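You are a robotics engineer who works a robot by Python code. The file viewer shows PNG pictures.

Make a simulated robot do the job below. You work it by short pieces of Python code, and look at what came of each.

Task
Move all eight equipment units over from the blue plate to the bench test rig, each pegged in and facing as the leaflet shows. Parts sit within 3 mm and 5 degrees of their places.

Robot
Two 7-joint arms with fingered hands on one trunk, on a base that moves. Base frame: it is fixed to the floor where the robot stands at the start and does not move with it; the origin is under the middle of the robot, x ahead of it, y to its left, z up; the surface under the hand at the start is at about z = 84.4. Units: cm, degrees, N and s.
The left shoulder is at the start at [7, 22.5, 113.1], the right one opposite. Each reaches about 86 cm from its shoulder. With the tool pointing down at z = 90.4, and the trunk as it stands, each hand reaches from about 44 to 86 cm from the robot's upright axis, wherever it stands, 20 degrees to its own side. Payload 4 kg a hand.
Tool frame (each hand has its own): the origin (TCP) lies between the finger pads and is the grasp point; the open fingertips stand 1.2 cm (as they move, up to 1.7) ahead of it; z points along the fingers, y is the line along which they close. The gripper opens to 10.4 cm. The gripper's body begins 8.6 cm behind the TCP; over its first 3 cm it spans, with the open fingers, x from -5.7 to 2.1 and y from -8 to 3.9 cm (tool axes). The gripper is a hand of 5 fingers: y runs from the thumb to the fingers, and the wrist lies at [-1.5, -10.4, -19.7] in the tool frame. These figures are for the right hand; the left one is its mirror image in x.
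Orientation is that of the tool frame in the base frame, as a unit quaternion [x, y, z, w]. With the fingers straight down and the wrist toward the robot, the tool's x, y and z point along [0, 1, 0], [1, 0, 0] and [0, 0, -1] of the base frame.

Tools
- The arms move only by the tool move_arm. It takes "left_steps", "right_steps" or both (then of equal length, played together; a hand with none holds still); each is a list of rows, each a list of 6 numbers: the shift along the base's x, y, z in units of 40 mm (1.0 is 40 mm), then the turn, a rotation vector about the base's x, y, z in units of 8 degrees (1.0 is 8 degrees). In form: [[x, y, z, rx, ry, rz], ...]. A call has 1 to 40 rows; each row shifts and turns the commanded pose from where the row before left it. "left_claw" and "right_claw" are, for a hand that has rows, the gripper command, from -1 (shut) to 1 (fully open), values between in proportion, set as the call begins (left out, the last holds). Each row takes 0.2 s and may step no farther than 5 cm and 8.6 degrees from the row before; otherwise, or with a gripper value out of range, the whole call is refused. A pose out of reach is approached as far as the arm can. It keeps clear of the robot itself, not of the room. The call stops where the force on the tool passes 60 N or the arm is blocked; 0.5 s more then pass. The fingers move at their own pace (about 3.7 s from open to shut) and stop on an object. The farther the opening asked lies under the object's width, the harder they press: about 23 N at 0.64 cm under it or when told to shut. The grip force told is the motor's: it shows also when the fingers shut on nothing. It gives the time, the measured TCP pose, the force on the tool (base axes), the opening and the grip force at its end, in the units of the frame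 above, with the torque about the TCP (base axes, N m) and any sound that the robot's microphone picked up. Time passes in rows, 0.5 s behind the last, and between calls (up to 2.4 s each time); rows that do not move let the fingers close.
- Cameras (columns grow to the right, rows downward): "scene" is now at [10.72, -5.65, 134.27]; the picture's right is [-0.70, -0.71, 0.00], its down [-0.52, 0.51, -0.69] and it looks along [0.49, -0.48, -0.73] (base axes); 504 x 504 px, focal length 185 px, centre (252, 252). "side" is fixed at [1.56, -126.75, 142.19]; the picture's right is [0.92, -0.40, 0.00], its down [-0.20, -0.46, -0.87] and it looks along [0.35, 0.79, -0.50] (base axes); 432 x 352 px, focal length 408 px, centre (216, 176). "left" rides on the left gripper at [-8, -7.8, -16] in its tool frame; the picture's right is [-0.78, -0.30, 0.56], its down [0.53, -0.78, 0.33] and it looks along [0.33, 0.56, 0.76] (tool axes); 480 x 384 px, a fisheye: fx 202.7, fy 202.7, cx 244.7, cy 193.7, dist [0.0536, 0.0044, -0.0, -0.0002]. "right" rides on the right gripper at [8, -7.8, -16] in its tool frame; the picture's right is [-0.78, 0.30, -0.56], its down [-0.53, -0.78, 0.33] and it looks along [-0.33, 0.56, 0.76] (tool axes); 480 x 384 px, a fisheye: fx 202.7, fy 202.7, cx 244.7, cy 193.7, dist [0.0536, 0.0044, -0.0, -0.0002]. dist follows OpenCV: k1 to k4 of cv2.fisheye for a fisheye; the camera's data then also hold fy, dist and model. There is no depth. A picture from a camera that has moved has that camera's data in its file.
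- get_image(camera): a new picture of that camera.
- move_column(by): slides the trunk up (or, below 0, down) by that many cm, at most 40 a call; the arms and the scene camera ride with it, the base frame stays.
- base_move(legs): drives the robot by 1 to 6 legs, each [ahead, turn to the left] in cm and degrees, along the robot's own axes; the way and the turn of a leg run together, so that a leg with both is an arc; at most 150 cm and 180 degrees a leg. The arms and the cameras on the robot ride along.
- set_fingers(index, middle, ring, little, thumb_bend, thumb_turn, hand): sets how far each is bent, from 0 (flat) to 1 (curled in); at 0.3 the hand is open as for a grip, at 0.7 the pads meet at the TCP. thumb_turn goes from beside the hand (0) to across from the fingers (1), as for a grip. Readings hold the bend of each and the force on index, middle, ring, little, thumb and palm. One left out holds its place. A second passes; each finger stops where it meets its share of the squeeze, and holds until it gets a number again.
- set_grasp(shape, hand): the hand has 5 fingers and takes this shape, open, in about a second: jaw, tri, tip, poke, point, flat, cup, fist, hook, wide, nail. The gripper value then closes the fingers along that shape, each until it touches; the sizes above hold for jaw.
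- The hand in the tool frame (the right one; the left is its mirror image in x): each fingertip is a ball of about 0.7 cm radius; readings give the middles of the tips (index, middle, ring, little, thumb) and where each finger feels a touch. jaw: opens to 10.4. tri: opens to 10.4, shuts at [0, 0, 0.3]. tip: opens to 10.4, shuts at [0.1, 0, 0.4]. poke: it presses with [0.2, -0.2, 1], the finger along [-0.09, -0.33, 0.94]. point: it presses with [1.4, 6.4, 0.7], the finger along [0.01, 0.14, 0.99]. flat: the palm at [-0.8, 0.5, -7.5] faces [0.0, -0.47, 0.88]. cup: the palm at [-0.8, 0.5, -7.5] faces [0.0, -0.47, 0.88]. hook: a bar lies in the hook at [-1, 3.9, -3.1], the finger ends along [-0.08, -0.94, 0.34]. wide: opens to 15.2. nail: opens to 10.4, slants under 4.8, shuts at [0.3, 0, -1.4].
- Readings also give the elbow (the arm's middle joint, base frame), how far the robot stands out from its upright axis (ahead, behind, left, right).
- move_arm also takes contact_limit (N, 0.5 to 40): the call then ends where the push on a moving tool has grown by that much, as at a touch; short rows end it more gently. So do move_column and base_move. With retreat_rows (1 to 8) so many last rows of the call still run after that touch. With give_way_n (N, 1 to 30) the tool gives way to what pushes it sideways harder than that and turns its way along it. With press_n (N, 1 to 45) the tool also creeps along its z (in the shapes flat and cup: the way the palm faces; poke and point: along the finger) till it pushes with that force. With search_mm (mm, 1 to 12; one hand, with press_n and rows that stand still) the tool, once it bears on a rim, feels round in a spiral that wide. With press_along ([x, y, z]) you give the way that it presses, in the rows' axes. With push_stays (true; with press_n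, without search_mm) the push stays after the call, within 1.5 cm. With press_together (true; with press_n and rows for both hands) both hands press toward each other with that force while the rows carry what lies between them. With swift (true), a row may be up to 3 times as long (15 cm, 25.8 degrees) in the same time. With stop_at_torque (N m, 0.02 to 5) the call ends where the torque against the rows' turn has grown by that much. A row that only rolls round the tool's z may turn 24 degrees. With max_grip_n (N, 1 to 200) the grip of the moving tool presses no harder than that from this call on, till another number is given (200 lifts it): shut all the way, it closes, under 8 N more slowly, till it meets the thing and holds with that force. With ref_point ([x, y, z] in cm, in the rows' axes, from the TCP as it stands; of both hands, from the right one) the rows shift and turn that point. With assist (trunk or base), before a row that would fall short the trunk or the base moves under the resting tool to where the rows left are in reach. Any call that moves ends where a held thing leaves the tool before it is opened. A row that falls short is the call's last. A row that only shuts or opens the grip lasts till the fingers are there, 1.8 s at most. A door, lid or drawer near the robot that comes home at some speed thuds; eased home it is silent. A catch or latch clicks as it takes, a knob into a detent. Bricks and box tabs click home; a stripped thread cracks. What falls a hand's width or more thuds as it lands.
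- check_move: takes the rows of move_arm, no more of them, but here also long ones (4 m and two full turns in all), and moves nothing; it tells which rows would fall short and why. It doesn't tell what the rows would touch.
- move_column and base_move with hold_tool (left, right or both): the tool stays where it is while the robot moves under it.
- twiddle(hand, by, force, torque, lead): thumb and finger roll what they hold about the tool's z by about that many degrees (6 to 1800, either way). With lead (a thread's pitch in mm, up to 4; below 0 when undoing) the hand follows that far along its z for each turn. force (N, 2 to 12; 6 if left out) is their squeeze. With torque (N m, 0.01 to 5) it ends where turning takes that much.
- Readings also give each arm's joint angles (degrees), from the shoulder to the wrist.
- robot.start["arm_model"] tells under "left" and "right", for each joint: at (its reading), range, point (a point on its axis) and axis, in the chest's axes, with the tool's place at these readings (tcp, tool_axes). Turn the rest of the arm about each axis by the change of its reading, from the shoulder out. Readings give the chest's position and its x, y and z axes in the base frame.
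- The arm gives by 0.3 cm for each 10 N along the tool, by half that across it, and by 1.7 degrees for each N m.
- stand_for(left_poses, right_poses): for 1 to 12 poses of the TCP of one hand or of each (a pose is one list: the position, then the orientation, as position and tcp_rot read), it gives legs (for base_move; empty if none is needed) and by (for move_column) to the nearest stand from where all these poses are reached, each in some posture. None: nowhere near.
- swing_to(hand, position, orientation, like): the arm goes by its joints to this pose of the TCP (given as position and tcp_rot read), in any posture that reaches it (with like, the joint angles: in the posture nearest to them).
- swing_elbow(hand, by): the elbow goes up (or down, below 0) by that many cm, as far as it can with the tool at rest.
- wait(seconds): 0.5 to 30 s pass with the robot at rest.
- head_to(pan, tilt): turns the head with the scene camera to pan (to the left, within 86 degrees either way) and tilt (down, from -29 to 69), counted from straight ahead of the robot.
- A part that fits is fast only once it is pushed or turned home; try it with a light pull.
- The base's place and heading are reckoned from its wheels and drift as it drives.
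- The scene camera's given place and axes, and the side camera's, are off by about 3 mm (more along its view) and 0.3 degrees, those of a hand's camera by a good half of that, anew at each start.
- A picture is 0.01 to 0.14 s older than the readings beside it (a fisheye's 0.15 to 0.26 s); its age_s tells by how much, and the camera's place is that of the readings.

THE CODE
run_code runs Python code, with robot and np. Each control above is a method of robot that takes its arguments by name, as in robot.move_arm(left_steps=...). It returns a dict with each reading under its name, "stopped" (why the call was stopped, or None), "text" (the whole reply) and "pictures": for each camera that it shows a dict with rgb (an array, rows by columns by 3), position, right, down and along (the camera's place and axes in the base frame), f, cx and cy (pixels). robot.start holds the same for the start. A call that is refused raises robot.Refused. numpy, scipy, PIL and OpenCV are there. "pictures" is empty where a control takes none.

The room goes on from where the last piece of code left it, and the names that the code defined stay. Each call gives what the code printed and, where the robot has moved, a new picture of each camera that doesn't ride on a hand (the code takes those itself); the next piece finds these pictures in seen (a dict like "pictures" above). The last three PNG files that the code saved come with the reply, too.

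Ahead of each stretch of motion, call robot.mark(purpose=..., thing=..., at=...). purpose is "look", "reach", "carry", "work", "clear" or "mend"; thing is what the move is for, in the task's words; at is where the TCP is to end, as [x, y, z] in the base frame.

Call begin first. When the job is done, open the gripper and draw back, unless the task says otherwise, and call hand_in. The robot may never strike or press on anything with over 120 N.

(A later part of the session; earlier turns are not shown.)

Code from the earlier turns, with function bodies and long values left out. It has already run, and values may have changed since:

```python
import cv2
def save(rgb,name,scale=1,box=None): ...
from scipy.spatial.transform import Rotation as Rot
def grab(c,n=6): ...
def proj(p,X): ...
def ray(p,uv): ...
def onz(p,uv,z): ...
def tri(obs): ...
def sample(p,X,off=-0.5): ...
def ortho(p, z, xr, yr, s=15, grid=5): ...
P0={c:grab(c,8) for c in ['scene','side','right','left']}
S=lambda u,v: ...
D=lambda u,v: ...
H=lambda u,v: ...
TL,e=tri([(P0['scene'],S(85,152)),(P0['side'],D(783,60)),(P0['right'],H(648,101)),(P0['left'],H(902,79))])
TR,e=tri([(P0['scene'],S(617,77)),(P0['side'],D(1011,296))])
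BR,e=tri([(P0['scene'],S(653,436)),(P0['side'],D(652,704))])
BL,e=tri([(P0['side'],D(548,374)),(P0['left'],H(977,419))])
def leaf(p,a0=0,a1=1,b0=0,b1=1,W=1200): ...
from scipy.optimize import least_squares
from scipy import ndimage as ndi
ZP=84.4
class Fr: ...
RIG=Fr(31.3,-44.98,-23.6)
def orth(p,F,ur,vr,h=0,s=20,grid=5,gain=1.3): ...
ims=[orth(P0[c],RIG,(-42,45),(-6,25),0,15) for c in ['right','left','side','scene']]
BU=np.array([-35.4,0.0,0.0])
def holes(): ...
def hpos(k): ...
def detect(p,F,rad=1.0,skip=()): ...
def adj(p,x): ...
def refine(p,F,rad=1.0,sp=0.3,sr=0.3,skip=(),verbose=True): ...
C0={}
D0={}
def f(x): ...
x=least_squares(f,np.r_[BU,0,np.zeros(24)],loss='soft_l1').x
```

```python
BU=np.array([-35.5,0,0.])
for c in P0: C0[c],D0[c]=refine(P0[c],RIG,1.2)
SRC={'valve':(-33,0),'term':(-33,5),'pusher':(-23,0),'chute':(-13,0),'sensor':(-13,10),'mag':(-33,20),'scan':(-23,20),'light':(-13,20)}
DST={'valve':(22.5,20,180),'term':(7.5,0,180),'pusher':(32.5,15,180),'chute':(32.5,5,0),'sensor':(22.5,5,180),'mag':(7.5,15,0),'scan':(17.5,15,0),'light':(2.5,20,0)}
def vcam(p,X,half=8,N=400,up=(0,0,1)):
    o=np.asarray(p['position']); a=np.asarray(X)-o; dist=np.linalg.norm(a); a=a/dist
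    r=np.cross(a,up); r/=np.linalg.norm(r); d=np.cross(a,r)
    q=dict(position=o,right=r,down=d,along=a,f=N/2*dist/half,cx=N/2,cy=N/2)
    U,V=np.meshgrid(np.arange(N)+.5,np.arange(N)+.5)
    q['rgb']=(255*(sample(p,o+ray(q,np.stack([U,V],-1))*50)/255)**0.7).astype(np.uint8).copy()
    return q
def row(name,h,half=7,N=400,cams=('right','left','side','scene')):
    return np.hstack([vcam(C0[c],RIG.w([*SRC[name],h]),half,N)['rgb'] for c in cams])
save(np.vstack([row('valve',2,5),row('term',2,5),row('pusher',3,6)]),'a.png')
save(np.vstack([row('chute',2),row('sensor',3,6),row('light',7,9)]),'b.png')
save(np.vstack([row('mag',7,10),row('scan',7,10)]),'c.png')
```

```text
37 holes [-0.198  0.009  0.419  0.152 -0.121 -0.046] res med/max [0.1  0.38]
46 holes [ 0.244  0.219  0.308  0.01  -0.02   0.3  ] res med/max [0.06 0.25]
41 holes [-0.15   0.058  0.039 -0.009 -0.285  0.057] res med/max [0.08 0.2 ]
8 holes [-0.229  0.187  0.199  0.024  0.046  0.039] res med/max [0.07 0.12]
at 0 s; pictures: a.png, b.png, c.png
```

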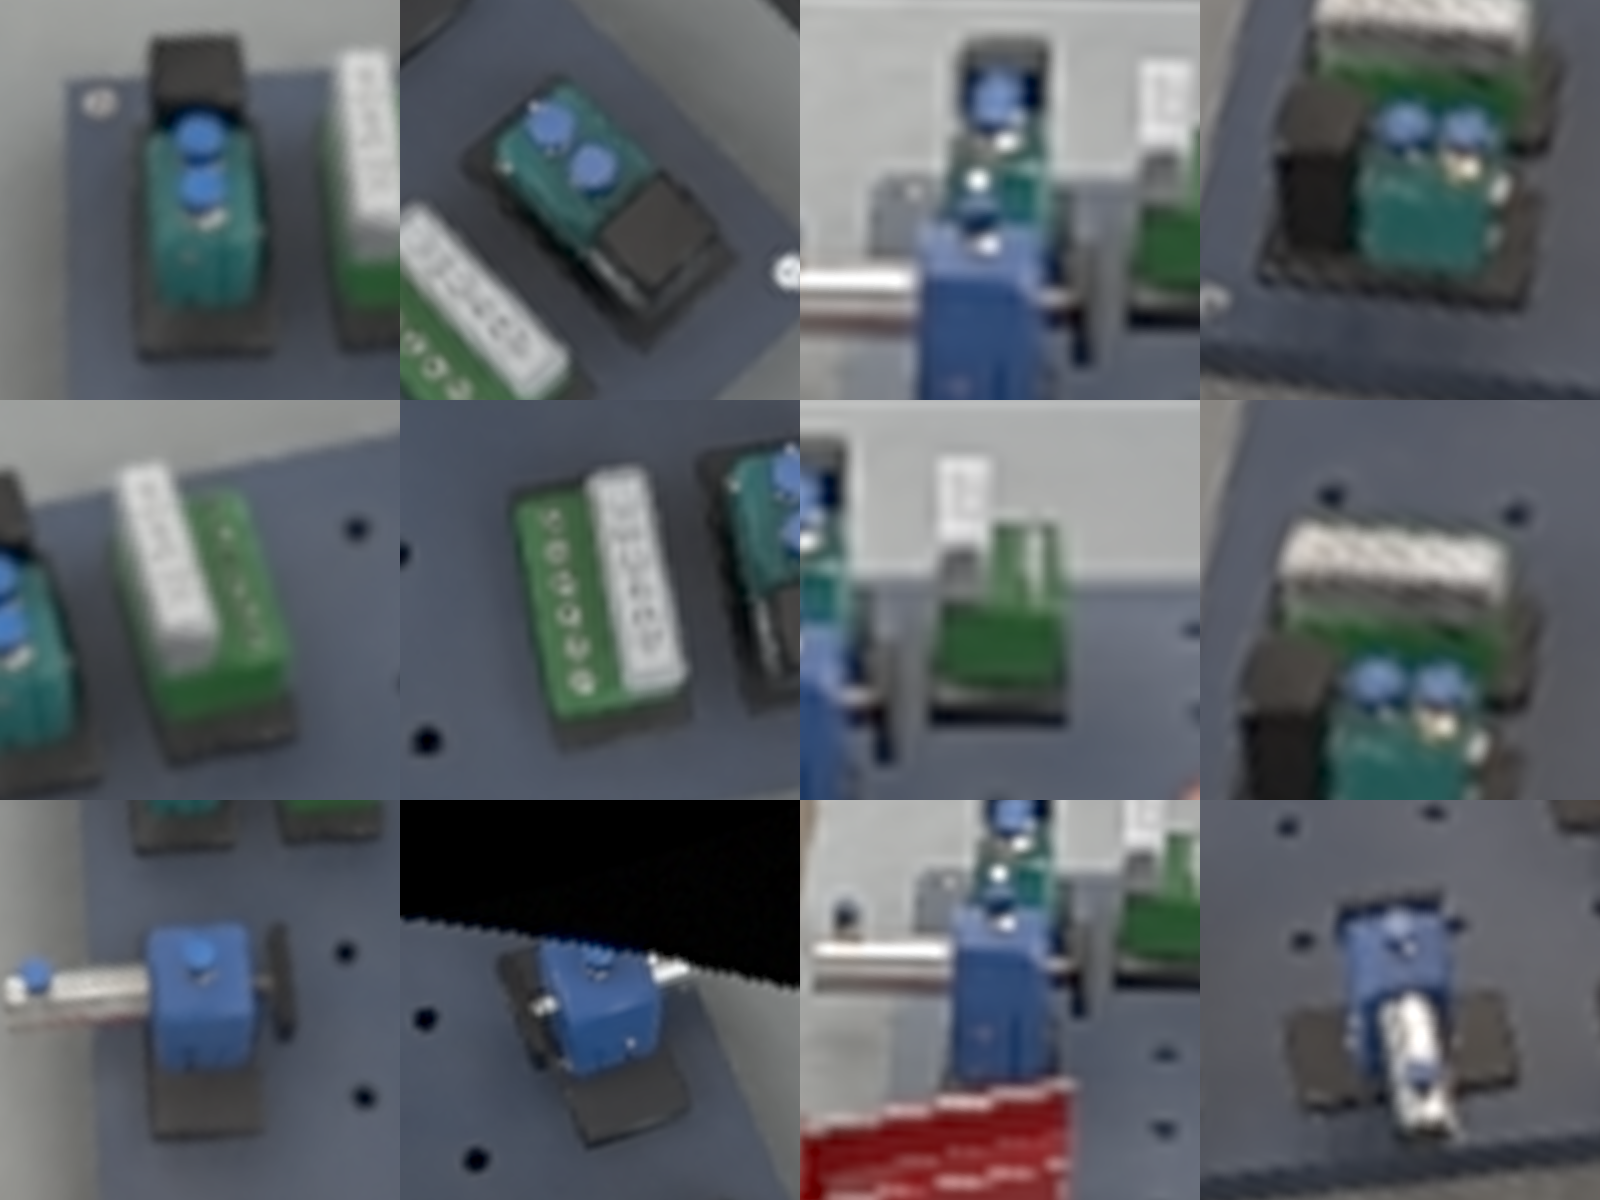

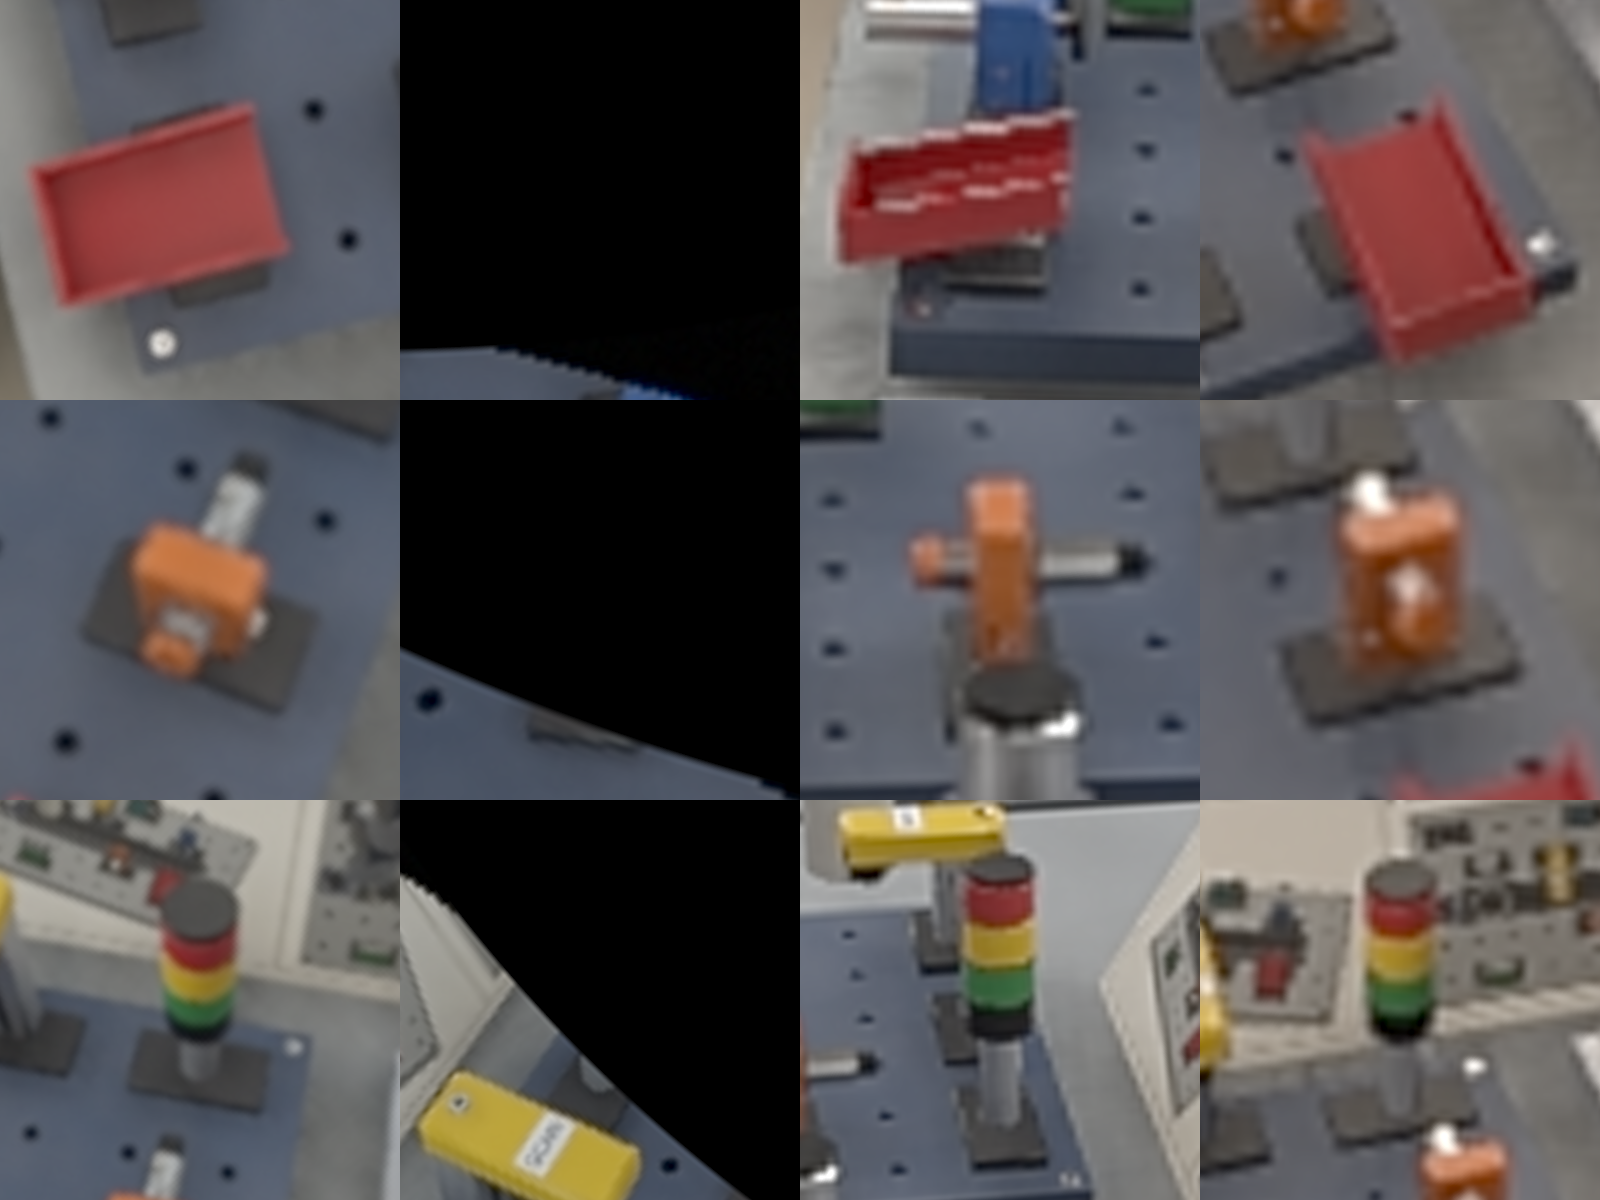

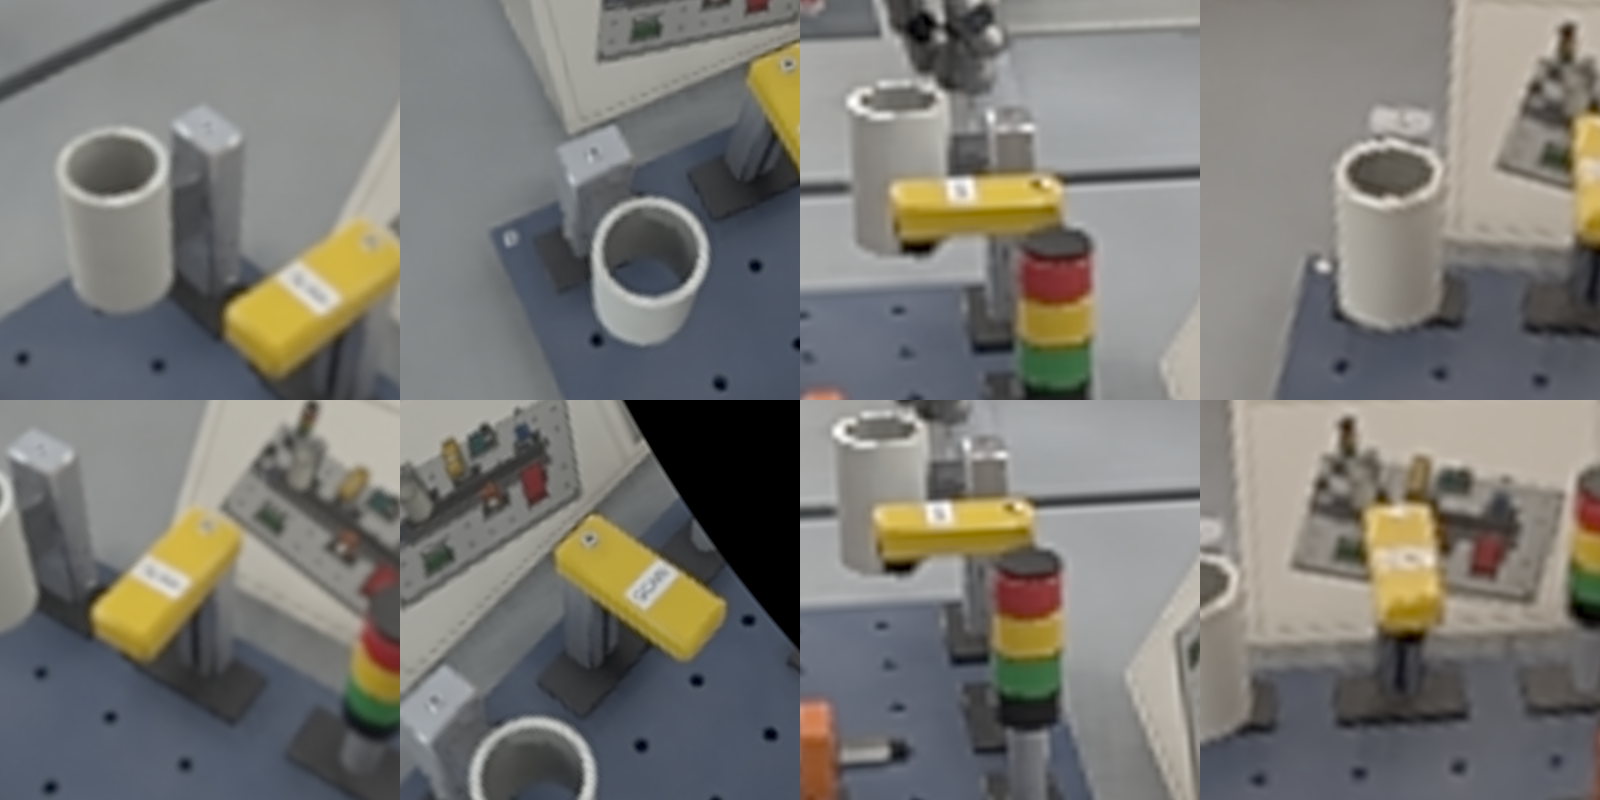

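```python
cams=('right','left','side','scene')
VS={'valve':(2,5),'term':(2,5),'pusher':(3,6),'chute':(2,7),'sensor':(3,6),'light':(7,9),'mag':(7,10),'scan':(7,10)}
def T(name,label,*pts):
    h,half=VS[name]; obs=[]
    for (a,b) in pts:
        q=vcam(C0[cams[a//400]],RIG.w([*SRC[name],h]),half,400); obs.append((q,(a%400,b%400)))
    X,e=tri(obs); print(name,label,np.round(RIG.l(X)-[*SRC[name],0],2),np.abs(e).max())
T('valve','fit1',(200,135),(593,165),(998,100),(1405,120))
T('valve','fit2',(203,187),(550,125),(1467,125))
T('valve','coil top left-far',(240,37),(655,295),(1047,38))
T('valve','coil top left-near',(152,37),(720,235),(962,38),(1277,147))
T('valve','body top right-far',(256,232),(497,145))
T('valve','base right-far',(272,340),(463,150))
T('term','white top left-near',(117,467),(687,682),(940,457),(1283,572))
T('term','white top left-far',(165,462),(627,692),(990,457))
T('term','white top right-far',(213,632),(587,473),(988,543))
T('term','green top left-far',(240,488),(556,718),(1055,523))
T('term','green top right-far',(287,657),(515,503),(1065,615))
T('pusher','fit',(199,953),(1003,890),(1400,922))
T('pusher','top left-near',(150,930),(660,997),(955,908),(1348,993))
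T('pusher','top left-far',(247,925),(565,1015),(1045,908),(1342,915))
T('pusher','top right-near',(152,1013),(955,950),(1450,985))
T('pusher','cyl fit',(36,972),(846,910),(1420,1070))
T('chute','far-left top',(251,105),(1073,113),(1308,135))
T('chute','far-right top',(288,247),(1070,178),(1441,93))
T('chute','near-right top',(62,305),(841,212),(1533,280))
T('chute','near-left top',(32,168),(853,143),(1392,328))
T('sensor','top centre',(200,563),(999,503),(1402,520))
T('sensor','top right-near',(248,602),(972,530),(1458,522))
T('sensor','top left-near',(133,565),(972,483),(1347,548))
T('sensor','cap',(168,660),(912,560),(1418,630))
T('sensor','tail',(250,460),(1150,562))
T('light','top',(200,908),(1001,868),(1401,878))
T('mag','post top',(208,128),(594,153),(1010,118),(1402,120))
T('mag','post top left-far',(203,104),(557,148))
T('mag','post top right-far',(243,133),(617,125))
T('mag','post top right-near',(213,155),(633,162))
T('mag','tube top',(112,165),(651,251),(897,98),(1389,173))
T('scan','screw',(206,524),(589,540),(1015,508),(1398,513))
T('scan','label',(162,578),(652,585),(938,512),(1403,558))
T('scan','top near-left',(93,610),(688,658),(875,507),(1375,605))
T('scan','top near-right',(135,638),(726,610),(878,527),(1440,603))
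```

```text
valve fit1 [0.19 0.02 5.  ] 6.7
valve fit2 [1.64 0.05 5.2 ] 2.8
valve coil top left-far [-2.87  1.08  5.08] 5.7
valve coil top left-near [-2.88 -1.05  5.05] 4.6
valve body top right-far [2.35 1.18 4.18] 0.8
valve base right-far [3.53 1.55 1.08] 2.1
term white top left-near [-2.64 -1.53  4.63] 4.6
term white top left-far [-2.59 -0.22  4.66] 5.5
term white top right-far [ 2.65 -0.28  4.73] 3.4
term green top left-far [-2.69  1.57  2.83] 7.2
term green top right-far [2.64 1.58 2.83] 3.5
pusher fit [0.02 0.04 6.65] 2.4
pusher top left-near [-1.49 -1.33  5.31] 6.6
pusher top left-far [-1.26  1.41  5.54] 8.8
pusher top right-near [ 1.23 -1.35  5.27] 3.4
pusher cyl fit [-0.06 -4.58  5.86] 0.7
chute far-left top [-2.46  2.37  4.16] 1.9
chute far-right top [2.47 2.38 4.23] 4.0
chute near-right top [ 2.49 -5.38  2.77] 1.6
chute near-left top [-2.46 -5.36  2.76] 2.6
sensor top centre [ 0.03 -0.02  6.3 ] 1.1
sensor top right-near [ 1.61 -0.71  6.32] 6.1
sensor top left-near [-1.74 -0.69  6.16] 3.7
sensor cap [-0.15 -2.51  4.3 ] 6.2
sensor tail [-0.15  4.44  4.07] 2.3
light top [ 0.02  0.02 13.5 ] 0.7
mag post top [ 0.    0.54 11.44] 1.3
mag post top left-far [-1.45  1.47 11.51] 0.7
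mag post top right-far [ 1.49  1.33 11.67] 0.2
mag post top right-near [ 1.42 -0.48 11.32] 0.7
mag tube top [-0.   -5.05 12.59] 1.8
scan screw [-0.06  0.67 11.89] 1.7
scan label [-0.04 -3.03 11.86] 2.1
scan top near-left [-1.61 -6.09 11.58] 5.3
scan top near-right [ 1.12 -6.21 11.74] 2.9
at 0 s; pictures: none, as the robot has not moved
```

```python
AM=robot.start['arm_model']
def fk(q,hand='right',pts=False):
    m=AM[hand]; R=np.eye(3); t=np.zeros(3); Ps=[];As=[]
    for i in range(7):
        a=np.array(m['axis'][i]); a/=np.linalg.norm(a); p=np.array(m['point'][i])
        Ps.append(R@p+t); As.append(R@a)
        Ri=cv2.Rodrigues(a*np.radians(q[i]-m['at'][i]))[0]
        t=t+R@(p-Ri@p); R=R@Ri
    X=R@np.array(m['tcp'])+t; Rt=R@np.array(m['tool_axes']).T
    return (X,Rt,np.array(Ps),np.array(As)) if pts else (X,Rt)
def ik(X,Rt,q0,hand='right',it=60,cen=0.3):
    rg=np.array(AM[hand]['range']); q=np.array(q0,float)
    for k in range(it):
        x,r,Ps,As=fk(q,hand,True)
        e=np.r_[X-x,cv2.Rodrigues(Rt@r.T)[0].ravel()*30]
        J=np.vstack([np.cross(As,x-Ps).T,As.T*30]); Ji=J.T@np.linalg.inv(J@J.T+np.eye(6)*1.0)
        g=np.exp(-(q-rg[:,0])/12)-np.exp(-(rg[:,1]-q)/12)
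        dq=Ji@e+((np.eye(7)-Ji@J)@g*cen if k<it-8 else 0)
        dq*=min(1,0.25/(np.abs(dq).max()+1e-9)); q=np.clip(q+np.degrees(dq),rg[:,0],rg[:,1])
    return q,np.linalg.norm(e),np.minimum(q-rg[:,0],rg[:,1]-q).min()
def Rtool(yaw,F=None):
    # yaw: direction of tool y from bench +v, to the left positive (90: fingers at -u; -90: fingers at +u)
    F=F or RIG
    return Rot.from_euler('z',F.a+yaw,degrees=True).as_matrix()@np.array([[0,1,0],[1,0,0],[0,0,-1.]])
q0=robot.start['right_joint angles']
GH={'valve':3.8,'term':2.8,'pusher':5,'chute':3.8,'sensor':5.5,'mag':11,'scan':11.5,'light':12}
print('robot in rig frame',RIG.l([0,0,0]))
def evalstand(bx,by,hd,cz,verbose=True):
    Rb=Rot.from_euler('z',hd,degrees=True).as_matrix(); o=np.array([bx,by,cz]); out={}
    for n in SRC:
        s=''
        for nm,pos in (('src',SRC[n]),('dst',DST[n][:2])):
            for yaw in (90,-90):
                X=Rb.T@(RIG.w([*pos,GH[n]])-o)
                q,e,m=ik(X,Rb.T@Rtool(0),q0,it=20)
                q,e,m=ik(X,Rb.T@Rtool(yaw),q,it=50)
                s+=' | %s %3d e%.1f m%3.0f q4 %3.0f'%(nm,yaw,e,m,q[3])
        if verbose: print('%-7s'%n,s)
evalstand(0,0,0,113)
print();evalstand(0,0,0,125)
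```

```text
robot in rig frame [-28.68707086 -46.68985292 -84.4       ]
valve    | src  90 e0.0 m  0 q4 121 | src -90 e9.4 m  0 q4 103 | dst  90 e4.3 m  4 q4   6 | dst -90 e0.0 m  9 q4  69
term     | src  90 e0.0 m  5 q4 110 | src -90 e11.0 m  0 q4  94 | dst  90 e0.0 m 18 q4 100 | dst -90 e0.0 m 12 q4 129
pusher   | src  90 e0.0 m 19 q4 125 | src -90 e3.7 m  0 q4 116 | dst  90 e7.0 m  2 q4   4 | dst -90 e0.0 m 16 q4  66
chute    | src  90 e0.0 m 21 q4 123 | src -90 e4.5 m  0 q4 126 | dst  90 e1.6 m  0 q4   4 | dst -90 e0.0 m  9 q4  90
sensor   | src  90 e0.0 m 40 q4 101 | src -90 e0.0 m 10 q4 106 | dst  90 e0.0 m  8 q4  58 | dst -90 e0.0 m  5 q4 106
mag      | src  90 e0.0 m  0 q4  72 | src -90 e17.9 m  0 q4  61 | dst  90 e0.0 m 19 q4  66 | dst -90 e0.1 m  0 q4  97
scan     | src  90 e0.0 m  6 q4  76 | src -90 e5.1 m  0 q4  71 | dst  90 e0.0 m  7 q4  39 | dst -90 e0.0 m  5 q4  89
light    | src  90 e0.0 m 12 q4  74 | src -90 e0.0 m  4 q4  80 | dst  90 e0.0 m 18 q4  58 | dst -90 e0.0 m  7 q4  85

valve    | src  90 e0.0 m 31 q4 113 | src -90 e8.6 m  0 q4  93 | dst  90 e7.1 m  0 q4   2 | dst -90 e0.0 m 26 q4  60
term     | src  90 e0.0 m 42 q4 102 | src -90 e4.6 m  0 q4  82 | dst  90 e0.0 m 29 q4  92 | dst -90 e0.0 m 15 q4 119
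pusher   | src  90 e0.0 m 26 q4 118 | src -90 e3.6 m  0 q4 109 | dst  90 e8.4 m 11 q4  16 | dst -90 e0.0 m 31 q4  58
chute    | src  90 e0.0 m 29 q4 115 | src -90 e0.0 m  3 q4 118 | dst  90 e3.4 m  0 q4   2 | dst -90 e0.0 m 29 q4  82
sensor   | src  90 e0.0 m 48 q4  95 | src -90 e0.0 m  6 q4  99 | dst  90 e0.0 m 22 q4  49 | dst -90 e0.0 m 24 q4  99
mag      | src  90 e6.5 m  0 q4  70 | src -90 e23.0 m  0 q4  64 | dst  90 e0.0 m 27 q4  63 | dst -90 e0.0 m 21 q4  94
scan     | src  90 e0.0 m 40 q4  74 | src -90 e0.0 m  9 q4  67 | dst  90 e0.0 m 15 q4  35 | dst -90 e0.0 m 18 q4  87
light    | src  90 e0.0 m 35 q4  72 | src -90 e0.0 m 11 q4  78 | dst  90 e0.0 m 25 q4  55 | dst -90 e0.0 m 15 q4  83
at 0 s; pictures: none, as the robot has not moved
```

```python
import time
def evalstand(bx,by,hd,cz):
    Rb=Rot.from_euler('z',hd,degrees=True).as_matrix(); o=np.array([bx,by,cz]); s='%s '%((bx,by,hd,cz),)
    for n in SRC:
        s+=' %s'%n[:3]
        for nm,pos,yaw in (('src',SRC[n],90),('dst',DST[n][:2],90-DST[n][2])):
            X=Rb.T@(RIG.w([*pos,GH[n]+2])-o)
            q,e,m=ik(X,Rb.T@Rtool(yaw),QS[yaw],it=50)
            s+=' %2.0f'%m if e<0.1 else ' X%.0f'%e
    print(s)
QS={}
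for yaw,pos in ((90,(-13,10)),(-90,(22,10))):
    X=RIG.w([*pos,8])-[0,0,122]; q,e,m=ik(X,Rtool(0),q0,it=30); q,e,m=ik(X,Rtool(yaw),q,it=100); QS[yaw]=q; print(yaw,np.round(q),e,m)
for st in [(0,0,0,122),(0,0,-10,122),(0,0,-15,122),(8,0,0,122),(10,0,0,122),(10,0,0,128),(9,-1,-10,122),(9,-1,-10,128),(9,-3,-24,128)]:
    evalstand(*st)
def pose(q,yaw): return list(np.round(RIG.w(q),2))+list(np.round(Rot.from_matrix(Rtool(yaw)).as_quat(),4))
ps=[pose([*SRC[n],GH[n]],90) for n in ('valve','mag','chute','pusher')]+[pose([*DST[n][:2],GH[n]],90-DST[n][2]) for n in SRC]
r=robot.stand_for(right_poses=[[float(a) for a in p] for p in ps]); print(r['text'])
```

```text
90 [ 20.  72. -23.  99. 103. -68. -57.] 4.5496934130773415e-14 45.175981791045345
-90 [ 46.  11.  69.  94. -60. -82.  26.] 7.105427357601002e-15 32.80259605078483
(0, 0, 0, 122)  val 27 41 ter 38 13 pus 22 44 chu 25 X2 sen 45 30 mag 38 27 sca 35 14 lig 32 24
(0, 0, -10, 122)  val 35 35 ter 46 12 pus 29 43 chu 31 X3 sen 40 23 mag 38 23 sca 34 13 lig 31 22
(0, 0, -15, 122)  val 40 32 ter 45 11 pus 33 41 chu 34 X4 sen 38 22 mag 37 23 sca 34 11 lig 30 21
(8, 0, 0, 122)  val 11 39 ter 21  9 pus  8 43 chu 13 X1 sen 31 32 mag 40 24 sca 39 23 lig 39 32
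(10, 0, 0, 122)  val  8 39 ter 17  7 pus  5 43 chu 11 X1 sen 28 31 mag 41 24 sca 41 23 lig 42 27
(10, 0, 0, 128)  val 14 39 ter 23 13 pus 11 48 chu 17 X3 sen 33 30 mag 45 20 sca 46 16 lig 47 25
(9, -1, -10, 122)  val 17 30 ter 27 10 pus 12 41 chu 15 X0 sen 34 23 mag 39 29 sca 37 18 lig 34 27
(9, -1, -10, 128)  val 23 30 ter 32 14 pus 17 41 chu 21 X2 sen 38 22 mag 43 34 sca 41 22 lig 38 31
(9, -3, -24, 128)  val 34 24 ter 44 12 pus 26 30 chu 27 X1 sen 43 21 mag 36 29 sca 40 22 lig 36 29
legs: [[0.0, -90.0], [15.0, 0.0], [0.0, 90.0]]
by: 0.0
at 0 s; pictures: scene, side
```

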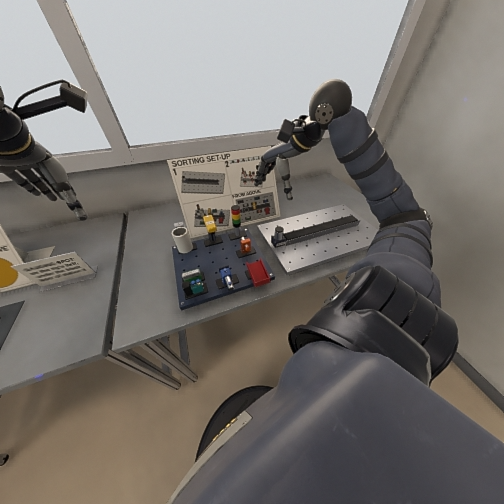

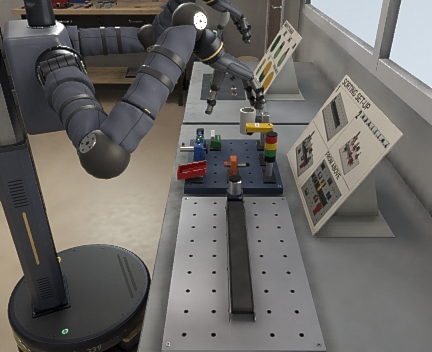

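```python
def Rt2(yaw,tilt=0):
    # tilt>0: wrist leans toward the robot (-v), about the bench's u axis
    return Rot.from_rotvec(RIG.R[:,0]*np.radians(tilt)).as_matrix()@Rtool(yaw)
for cz in (113,118,124):
  for yaw in (90,-90):
    for tilt in (0,10,20,28):
        s='cz %d yaw %d tilt %d'%(cz,yaw,tilt)
        for pos in ([-13,0,3.8],[-13,0,15],[32.5,5,3.8],[32.5,5,8]):
            q,e,m=ik(RIG.w(pos)-[0,0,cz],Rt2(yaw,tilt),QS[yaw]); s+=' | e%.1f m%2.0f q4 %3.0f'%(e,m,q[3])
        print(s)
```

```text
cz 113 yaw 90 tilt 0 | e0.0 m21 q4 123 | e0.0 m22 q4 122 | e1.6 m 0 q4   4 | e2.6 m 0 q4   6
cz 113 yaw 90 tilt 10 | e0.0 m14 q4 130 | e0.0 m15 q4 129 | e0.0 m 8 q4  13 | e0.0 m 5 q4  18
cz 113 yaw 90 tilt 20 | e0.0 m 8 q4 136 | e0.0 m 8 q4 136 | e0.0 m19 q4  34 | e0.0 m16 q4  36
cz 113 yaw 90 tilt 28 | e0.0 m 4 q4 140 | e0.0 m 3 q4 141 | e0.0 m23 q4  42 | e0.0 m20 q4  44
cz 113 yaw -90 tilt 0 | e2.5 m 0 q4 126 | e4.0 m 0 q4 126 | e0.0 m40 q4  90 | e0.0 m39 q4  90
cz 113 yaw -90 tilt 10 | e0.1 m 0 q4 132 | e3.1 m 0 q4 132 | e0.0 m41 q4  96 | e0.0 m39 q4  97
cz 113 yaw -90 tilt 20 | e0.0 m 3 q4 137 | e1.4 m 0 q4 138 | e0.0 m40 q4 101 | e0.0 m39 q4 102
cz 113 yaw -90 tilt 28 | e0.0 m 4 q4 140 | e0.0 m 0 q4 143 | e0.0 m40 q4 104 | e0.0 m38 q4 105
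cz 118 yaw 90 tilt 0 | e0.0 m24 q4 120 | e0.0 m20 q4 124 | e2.1 m 5 q4  10 | e1.6 m 1 q4   4
cz 118 yaw 90 tilt 10 | e0.0 m17 q4 127 | e0.0 m14 q4 130 | e0.4 m 5 q4   7 | e0.0 m 8 q4  11
cz 118 yaw 90 tilt 20 | e0.0 m11 q4 133 | e0.0 m 7 q4 137 | e0.0 m 4 q4  28 | e0.0 m20 q4  33
cz 118 yaw 90 tilt 28 | e0.0 m 7 q4 137 | e0.0 m 2 q4 142 | e0.0 m19 q4  37 | e0.0 m23 q4  41
cz 118 yaw -90 tilt 0 | e0.3 m 0 q4 123 | e3.9 m 0 q4 127 | e0.0 m42 q4  88 | e0.0 m41 q4  90
cz 118 yaw -90 tilt 10 | e0.0 m 2 q4 129 | e2.4 m 0 q4 133 | e0.0 m43 q4  94 | e0.0 m41 q4  96
cz 118 yaw -90 tilt 20 | e0.0 m 5 q4 134 | e0.0 m 0 q4 139 | e0.0 m43 q4  98 | e0.0 m41 q4 101
cz 118 yaw -90 tilt 28 | e0.0 m 8 q4 136 | e0.0 m 1 q4 143 | e0.0 m42 q4 101 | e0.0 m40 q4 104
cz 124 yaw 90 tilt 0 | e0.0 m28 q4 116 | e0.0 m21 q4 123 | e3.8 m 0 q4   2 | e2.4 m 0 q4   2
cz 124 yaw 90 tilt 10 | e0.0 m22 q4 122 | e0.0 m14 q4 130 | e1.6 m 9 q4  11 | e0.7 m 5 q4   7
cz 124 yaw 90 tilt 20 | e0.0 m17 q4 127 | e0.0 m 8 q4 136 | e0.2 m 5 q4   7 | e0.5 m 0 q4  25
cz 124 yaw 90 tilt 28 | e0.0 m13 q4 131 | e0.0 m 4 q4 140 | e0.0 m18 q4  25 | e0.0 m16 q4  34
cz 124 yaw -90 tilt 0 | e0.0 m 3 q4 119 | e2.6 m 0 q4 126 | e0.0 m44 q4  83 | e0.0 m43 q4  86
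cz 124 yaw -90 tilt 10 | e0.0 m 5 q4 124 | e0.2 m 0 q4 132 | e0.0 m42 q4  89 | e0.0 m44 q4  92
cz 124 yaw -90 tilt 20 | e0.0 m 9 q4 128 | e0.0 m 2 q4 137 | e0.0 m40 q4  93 | e0.0 m42 q4  97
cz 124 yaw -90 tilt 28 | e0.0 m13 q4 130 | e0.0 m 4 q4 140 | e0.0 m39 q4  96 | e0.0 m41 q4 100
at 0 s; pictures: none, as the robot has not moved
```

```python
from scipy.spatial.transform import Slerp
ST=dict(robot.start)
def cur(): return np.array(ST['right_position'],float),Rot.from_quat(ST['right_tcp_rot']).as_matrix()
def upd(r):
    for k,v in r.items():
        if k!='pictures': ST[k]=v
    return r
def claw(w): return float(np.clip(w/10.4*2-1,-1,1))
def rows_for(wps,start=None,vmax=3.6,wmax=7.5,blend=2.0,acc=1.3):
    # wps: list of (rig position, world rotation matrix); smooth corners, ramp speed
    X0,R0=start or cur(); Xs=[X0]+[RIG.w(w[0]) for w in wps]; Rs=[R0]+[w[1] for w in wps]
    L=[0]
    for i in range(len(wps)):
        ang=np.degrees(Rot.from_matrix(Rs[i+1]@Rs[i].T).magnitude())
        L.append(L[-1]+max(np.linalg.norm(Xs[i+1]-Xs[i]),ang*vmax/wmax,1e-3))
    L=np.array(L); Xs=np.array(Xs); sl=Slerp(L,Rot.from_matrix(np.array(Rs))); tot=L[-1]
    n=1
    while True:
        v=np.minimum(vmax,np.minimum(np.arange(n)+0.7,n-np.arange(n)-0.5)*acc)
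        if v.sum()>=tot: break
        n+=1
    s=np.minimum(np.cumsum(v)/v.sum()*tot,tot)
    def pos(t):
        b=min(blend,t,tot-t); tt=np.linspace(t-b,t+b,21)
        return np.array([np.interp(tt,L,Xs[:,k]).mean() for k in range(3)])
    rows=[]; Xp,Rp=X0,R0
    for t in s:
        X=pos(t); R=sl(t).as_matrix()
        rows.append([float(a) for a in np.r_[(X-Xp)/4,np.degrees(Rot.from_matrix(R@Rp.T).as_rotvec())/8]]); Xp,Rp=X,R
    return rows
def show(Rref=None):
    X,R=cur()
    s='t %.1f stop %s | tcp %s'%(ST['clock'],ST['stopped'],np.round(RIG.l(X),2))
    if Rref is not None: s+=' rot err %s'%np.round(np.degrees(Rot.from_matrix(R@Rref.T).as_rotvec())@RIG.R,2)
    s+=' F %s M %s w %.2f grip %s ff %s cz %.1f'%(np.round(np.array(ST['right_wrist_force'])@RIG.R,1),np.round(np.array(ST['right_moment'])@RIG.R,2),ST['right_gripper_width'],ST['right_grip_force'],ST['right_finger forces'],ST['chest position'][2])
    print(s)
def go(wps,w=None,rk={},**kw):
    rows=rows_for(wps,**rk)
    if w is not None: kw['right_claw']=claw(w)
    r=upd(robot.move_arm(right_steps=rows,**kw)); show(wps[-1][1]); return r
def chk(wps):
    X,R=cur(); rows=[]
    for q,Rn in wps:
        Xn=RIG.w(q); rows.append([float(a) for a in np.r_[(Xn-X)/4,np.degrees(Rot.from_matrix(Rn@R.T).as_rotvec())/8]]); X,R=Xn,Rn
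    print(robot.check_move(right_steps=rows)['text'])
for t in (0,10,15,20):
    R=Rt2(90,t); print(t); chk([([-13,-1.3,9],R),([-13,-1.3,3.7],R),([-13,-1.3,9],R),([10,-1,9],R),([32.5,3.7,8],R),([32.5,3.7,3.7],R)])
```

```text
0
right hand would fall short: row 5, 6 (row 5: joint 1, 6 at its end (1 is at the shoulder); short by 1.0 cm and 0.0 degrees; no clear posture reaches the last pose from here; it does with the tool turned by [-27.0, 12.0, 0.0] degrees about the base axes; with assist the robot looks for a place from which the rows are in reach)
right fingertips at the last pose, as now bent (base frame): [[23.4, -70.6, 87.8], [25.0, -71.2, 87.7], [26.5, -71.9, 88.1], [27.8, -72.7, 90.0], [19.2, -81.6, 87.9]]
10
every row is in reach
right fingertips at the last pose, as now bent (base frame): [[23.4, -70.6, 87.7], [25.0, -71.2, 87.9], [26.5, -71.9, 88.6], [27.5, -72.5, 90.8], [19.3, -81.6, 87.9]]
15
every row is in reach
right fingertips at the last pose, as now bent (base frame): [[23.5, -70.6, 87.7], [25.0, -71.2, 88.0], [26.5, -71.8, 88.9], [27.2, -72.4, 91.1], [19.3, -81.6, 87.9]]
20
every row is in reach
right fingertips at the last pose, as now bent (base frame): [[23.5, -70.7, 87.7], [25.0, -71.2, 88.1], [26.4, -71.8, 89.1], [27.0, -72.3, 91.4], [19.3, -81.6, 88.0]]
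at 0 s; pictures: scene, side
```

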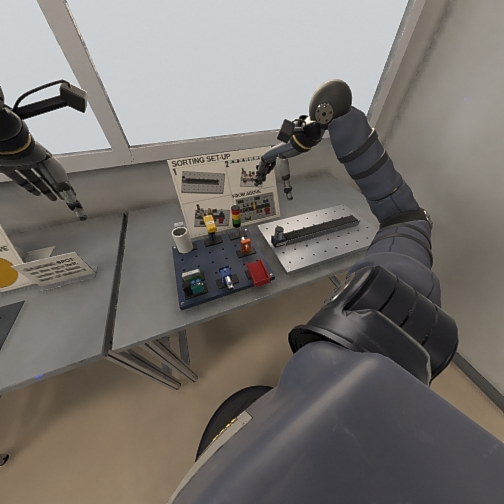

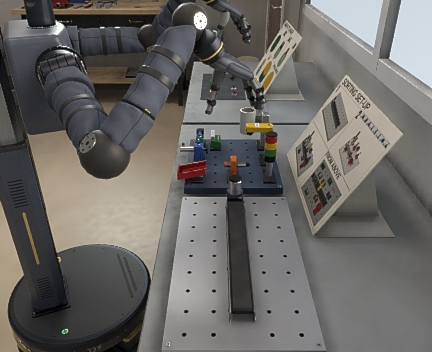

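```python
def mark(purpose,thing,q): robot.mark(purpose=purpose,thing=thing,at=[float(a) for a in np.round(RIG.w(q),1)])
RG=Rt2(90,15)
mark('reach','red chute unit',[-13,-1.3,3.7])
r=upd(robot.set_grasp(shape='tri',hand='right')); print(r['right_fingertips'],r['right_bend'])
r=go([([-11,0,14],Rt2(80,12)),([-13,-1.3,7.5],RG)],w=7.3)
print(r['text'])
p=grab('right',5); c,d=refine(p,RIG,0.8)
save(p['rgb'],'r.png',2.5)
ps=grab('side',5); ps=dict(C0['side'],rgb=ps['rgb'])
pc,_=refine(grab('scene',5),RIG,1.0)
save(np.hstack([vcam(q,RIG.w([-13,0,7]),10,600)['rgb'] for q in (ps,pc)]),'v.png')
```

```text
[[0.83, 5.84, 0.3], [-0.87, 5.87, 0.34], [-2.54, -0.75, -4.97], [-3.58, -0.87, -5.48], [-0.03, -5.81, 0.25]] [0.31, 0.3, 0.92, 0.92, 0.3, 0.97]
t 3.9 stop None | tcp [-13.09  -1.2    7.46] rot err [-0.28 -0.18 -0.29] F [-0.4 -0.7  0.8] M [0.06 0.01 0.02] w 7.46 grip 0.0 ff [0.1, 0.0, 0.0, 0.1, 0.0, 0.0] cz 113.0
clock: 3.9
left_position: [60.97, -3.45, 113.6]
left_tcp_rot: [0.707, 0.707, -0.001, -0.001]
left_wrist_force: [-0.6, 0.1, -0.3]
left_moment: [0.01, 0.03, -0.01]
left_gripper_width: 10.35
left_grip_force: 0.0
left_shape: jaw
left_bend: [0.3, 0.3, 0.3, 0.3, 0.3, 0.97]
left_finger forces: [0.1, 0.0, 0.0, 0.0, 0.1, 0.0]
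left_fingertips: [[-0.63, 5.8, 0.26], [1.13, 5.97, 0.3], [2.85, 5.99, -0.05], [4.31, 5.66, -1.93], [-0.01, -5.92, 0.19]]
left_joint angles: [86.2, -5.1, -41.6, 72.7, 29.8, -112.7, 45.5]
left_elbow: [39.67, 18.14, 112.41]
right_position: [35.44, -32.5, 91.86]
right_tcp_rot: [0.205, 0.97, -0.028, 0.125]
right_wrist_force: [-0.5, 0.7, 0.8]
right_moment: [-0.01, -0.06, 0.02]
right_gripper_width: 7.46
right_grip_force: 0.0
right_shape: tri
right_bend: [0.42, 0.42, 0.95, 0.96, 0.41, 0.99]
right_finger forces: [0.1, 0.0, 0.0, 0.1, 0.0, 0.0]
right_fingertips: [[0.79, 4.37, 0.39], [-0.86, 4.39, 0.39], [-2.51, -0.69, -5.65], [-3.62, -0.76, -6.17], [0.01, -4.47, 0.34]]
right_joint angles: [-9.5, 47.4, 33.3, 136.2, 84.6, -94.9, -43.0]
right_elbow: [5.07, -47.34, 91.45]
right joints allow a turn about the tool's z of: [20.0, -190.0]
trunk travel left (down, up): [-62.6, 31.4]
robot x, y, heading: [0.07, -0.12, 0.1]
stands out: [68.6, 27.0, 30.8, 55.1]
chest position: [-0.04, -0.04, 113.04]
chest axes: [[1.0, 0.0, -0.0003], [0.0, 1.0, 0.0002], [0.0003, -0.0002, 1.0]]
head pan, tilt: [-44.7, 46.6]
8 holes [ 0.072  0.41   0.14   0.06  -0.248 -0.015] res med/max [0.06 0.44]
19 holes [-0.157 -0.032  0.481  0.217 -0.07  -0.055] res med/max [0.07 0.13]
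at 4 s; pictures: scene, side, r.png, v.png
```

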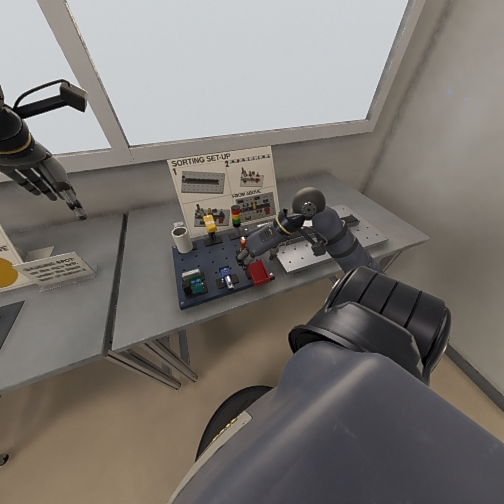

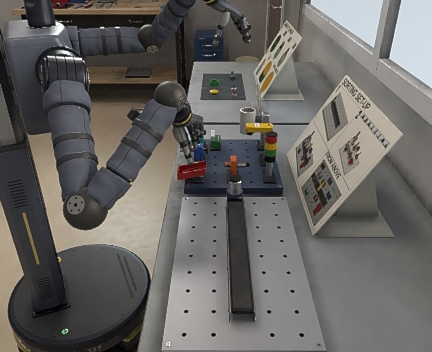

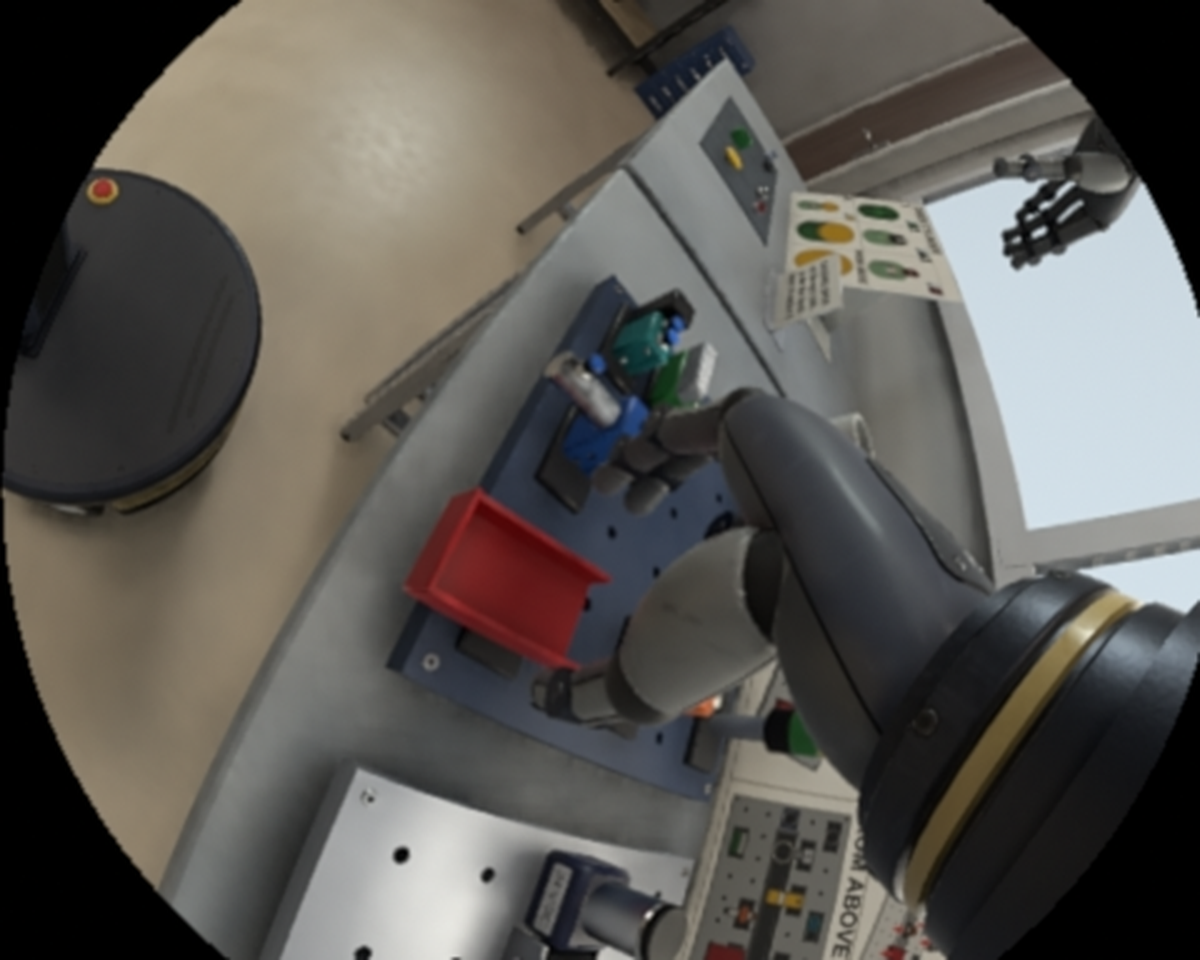

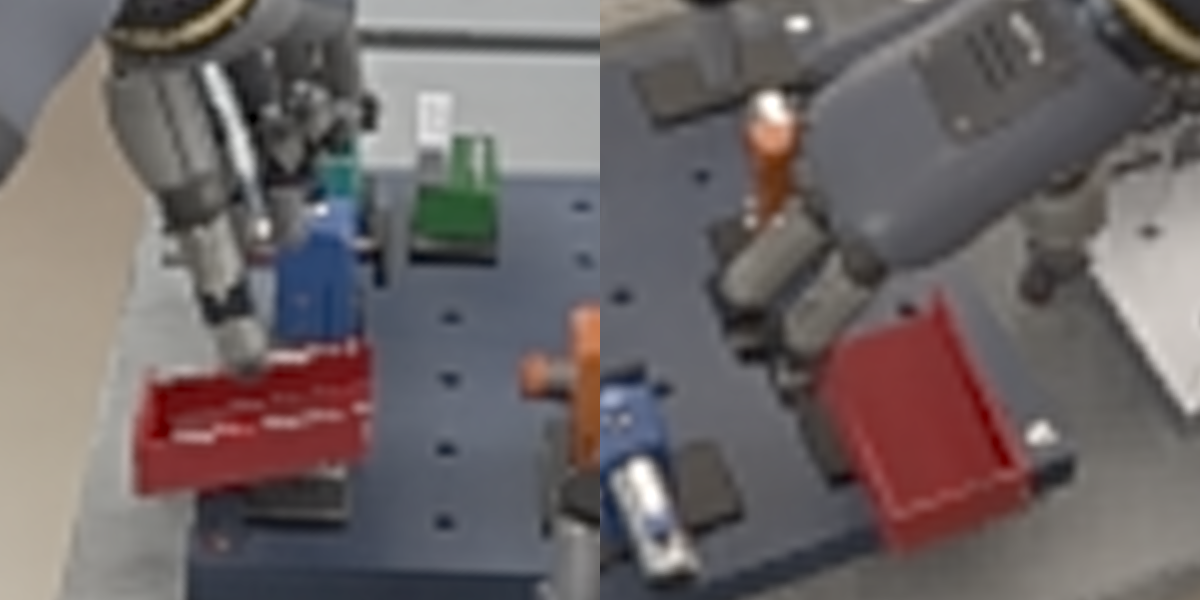

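```python
OBS=[(P0['right'],D0['right']),(p,d)]
def adjc(p,x):
    M=np.stack([p['right'],p['down'],p['along']],1); return adj(p,np.r_[M@x[:3],M@x[3:6]])
HE=np.zeros(6); RIGC=RIG
def calib():
    global HE,RIGC
    n=len(OBS)
    def f(x):
        F=Fr(RIG.o[0]+x[6],RIG.o[1]+x[7],RIG.a+x[9],ZP+x[8]); r=[x[:3]/0.2,x[3:6]/0.2,x[6:8]/0.3,x[8:9]/0.1,x[9:10]/0.2,x[10:].reshape(n,6)[:,:3].ravel()/0.04,x[10:].reshape(n,6)[:,3:].ravel()/0.08]
        for i,(p,d) in enumerate(OBS):
            X=F.w(np.array([hpos(k) for k,*_ in d])); uv=np.array([e[1] for e in d])
            r.append((proj(adjc(p,x[:6]+x[10+6*i:16+6*i]),X)-uv).ravel()/0.12)
        return np.concatenate(r)
    x=least_squares(f,np.zeros(10+6*n),loss='soft_l1',f_scale=2).x
    HE=x[:6]; RIGC=Fr(RIG.o[0]+x[6],RIG.o[1]+x[7],RIG.a+x[9],ZP+x[8])
    print('HE',np.round(HE,2),'rig shift (u,v,h)',np.round(x[6:9]@RIG.R,2),round(x[9],2)); print(np.round(x[10:].reshape(n,6)[-4:],2))
calib()
print([k for k,*_ in d])
save(leaf(c,0.5,1,0.5,1,1000),'a.png')
def box(u0,u1,v0,v1,h0,h1):
    V=[np.array([u,v,h]) for u in(u0,u1) for v in(v0,v1) for h in(h0,h1)]
    return [(V[i],V[j]) for i in range(8) for j in range(i) if bin(i^j).count('1')==1]
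def draw(q,segs,f,col=(0,255,0)):
    for a,b in segs:
        A,B=proj(q,f(a)),proj(q,f(b)); cv2.line(q['rgb'],tuple(np.round((A-.5)*16).astype(int)),tuple(np.round((B-.5)*16).astype(int)),col,1,cv2.LINE_AA,4)
q=vcam(c,RIG.w([-13,-1,2]),7,900)
draw(q,box(-3.4,3.4,-1.7,1.7,0,0.6),lambda a:RIG.w(a+[-13,0,0]))
draw(q,[(np.array([2.5,-1.3,h]),np.array([2.5,-0.7,h])) for h in (1,2,3,4)],lambda a:RIG.w(a+[-13,0,0]),(255,255,0))
save(q['rgb'],'b.png')
```

```text
HE [0.28 0.08 0.12 0.17 0.17 0.02] rig shift (u,v,h) [ 0.25  0.35 -0.01] 0.01
[[-0.01  0.02  0.01  0.07 -0.04  0.01]
 [ 0.01 -0.01 -0.   -0.04  0.07 -0.01]]
[('r', 0, 0), ('r', 0, 1), ('b', 1, 3), ('b', 2, 2), ('b', 3, 1), ('b', 3, 2), ('b', 4, 1), ('b', 5, 3)]
at 4 s; pictures: a.png, b.png
```

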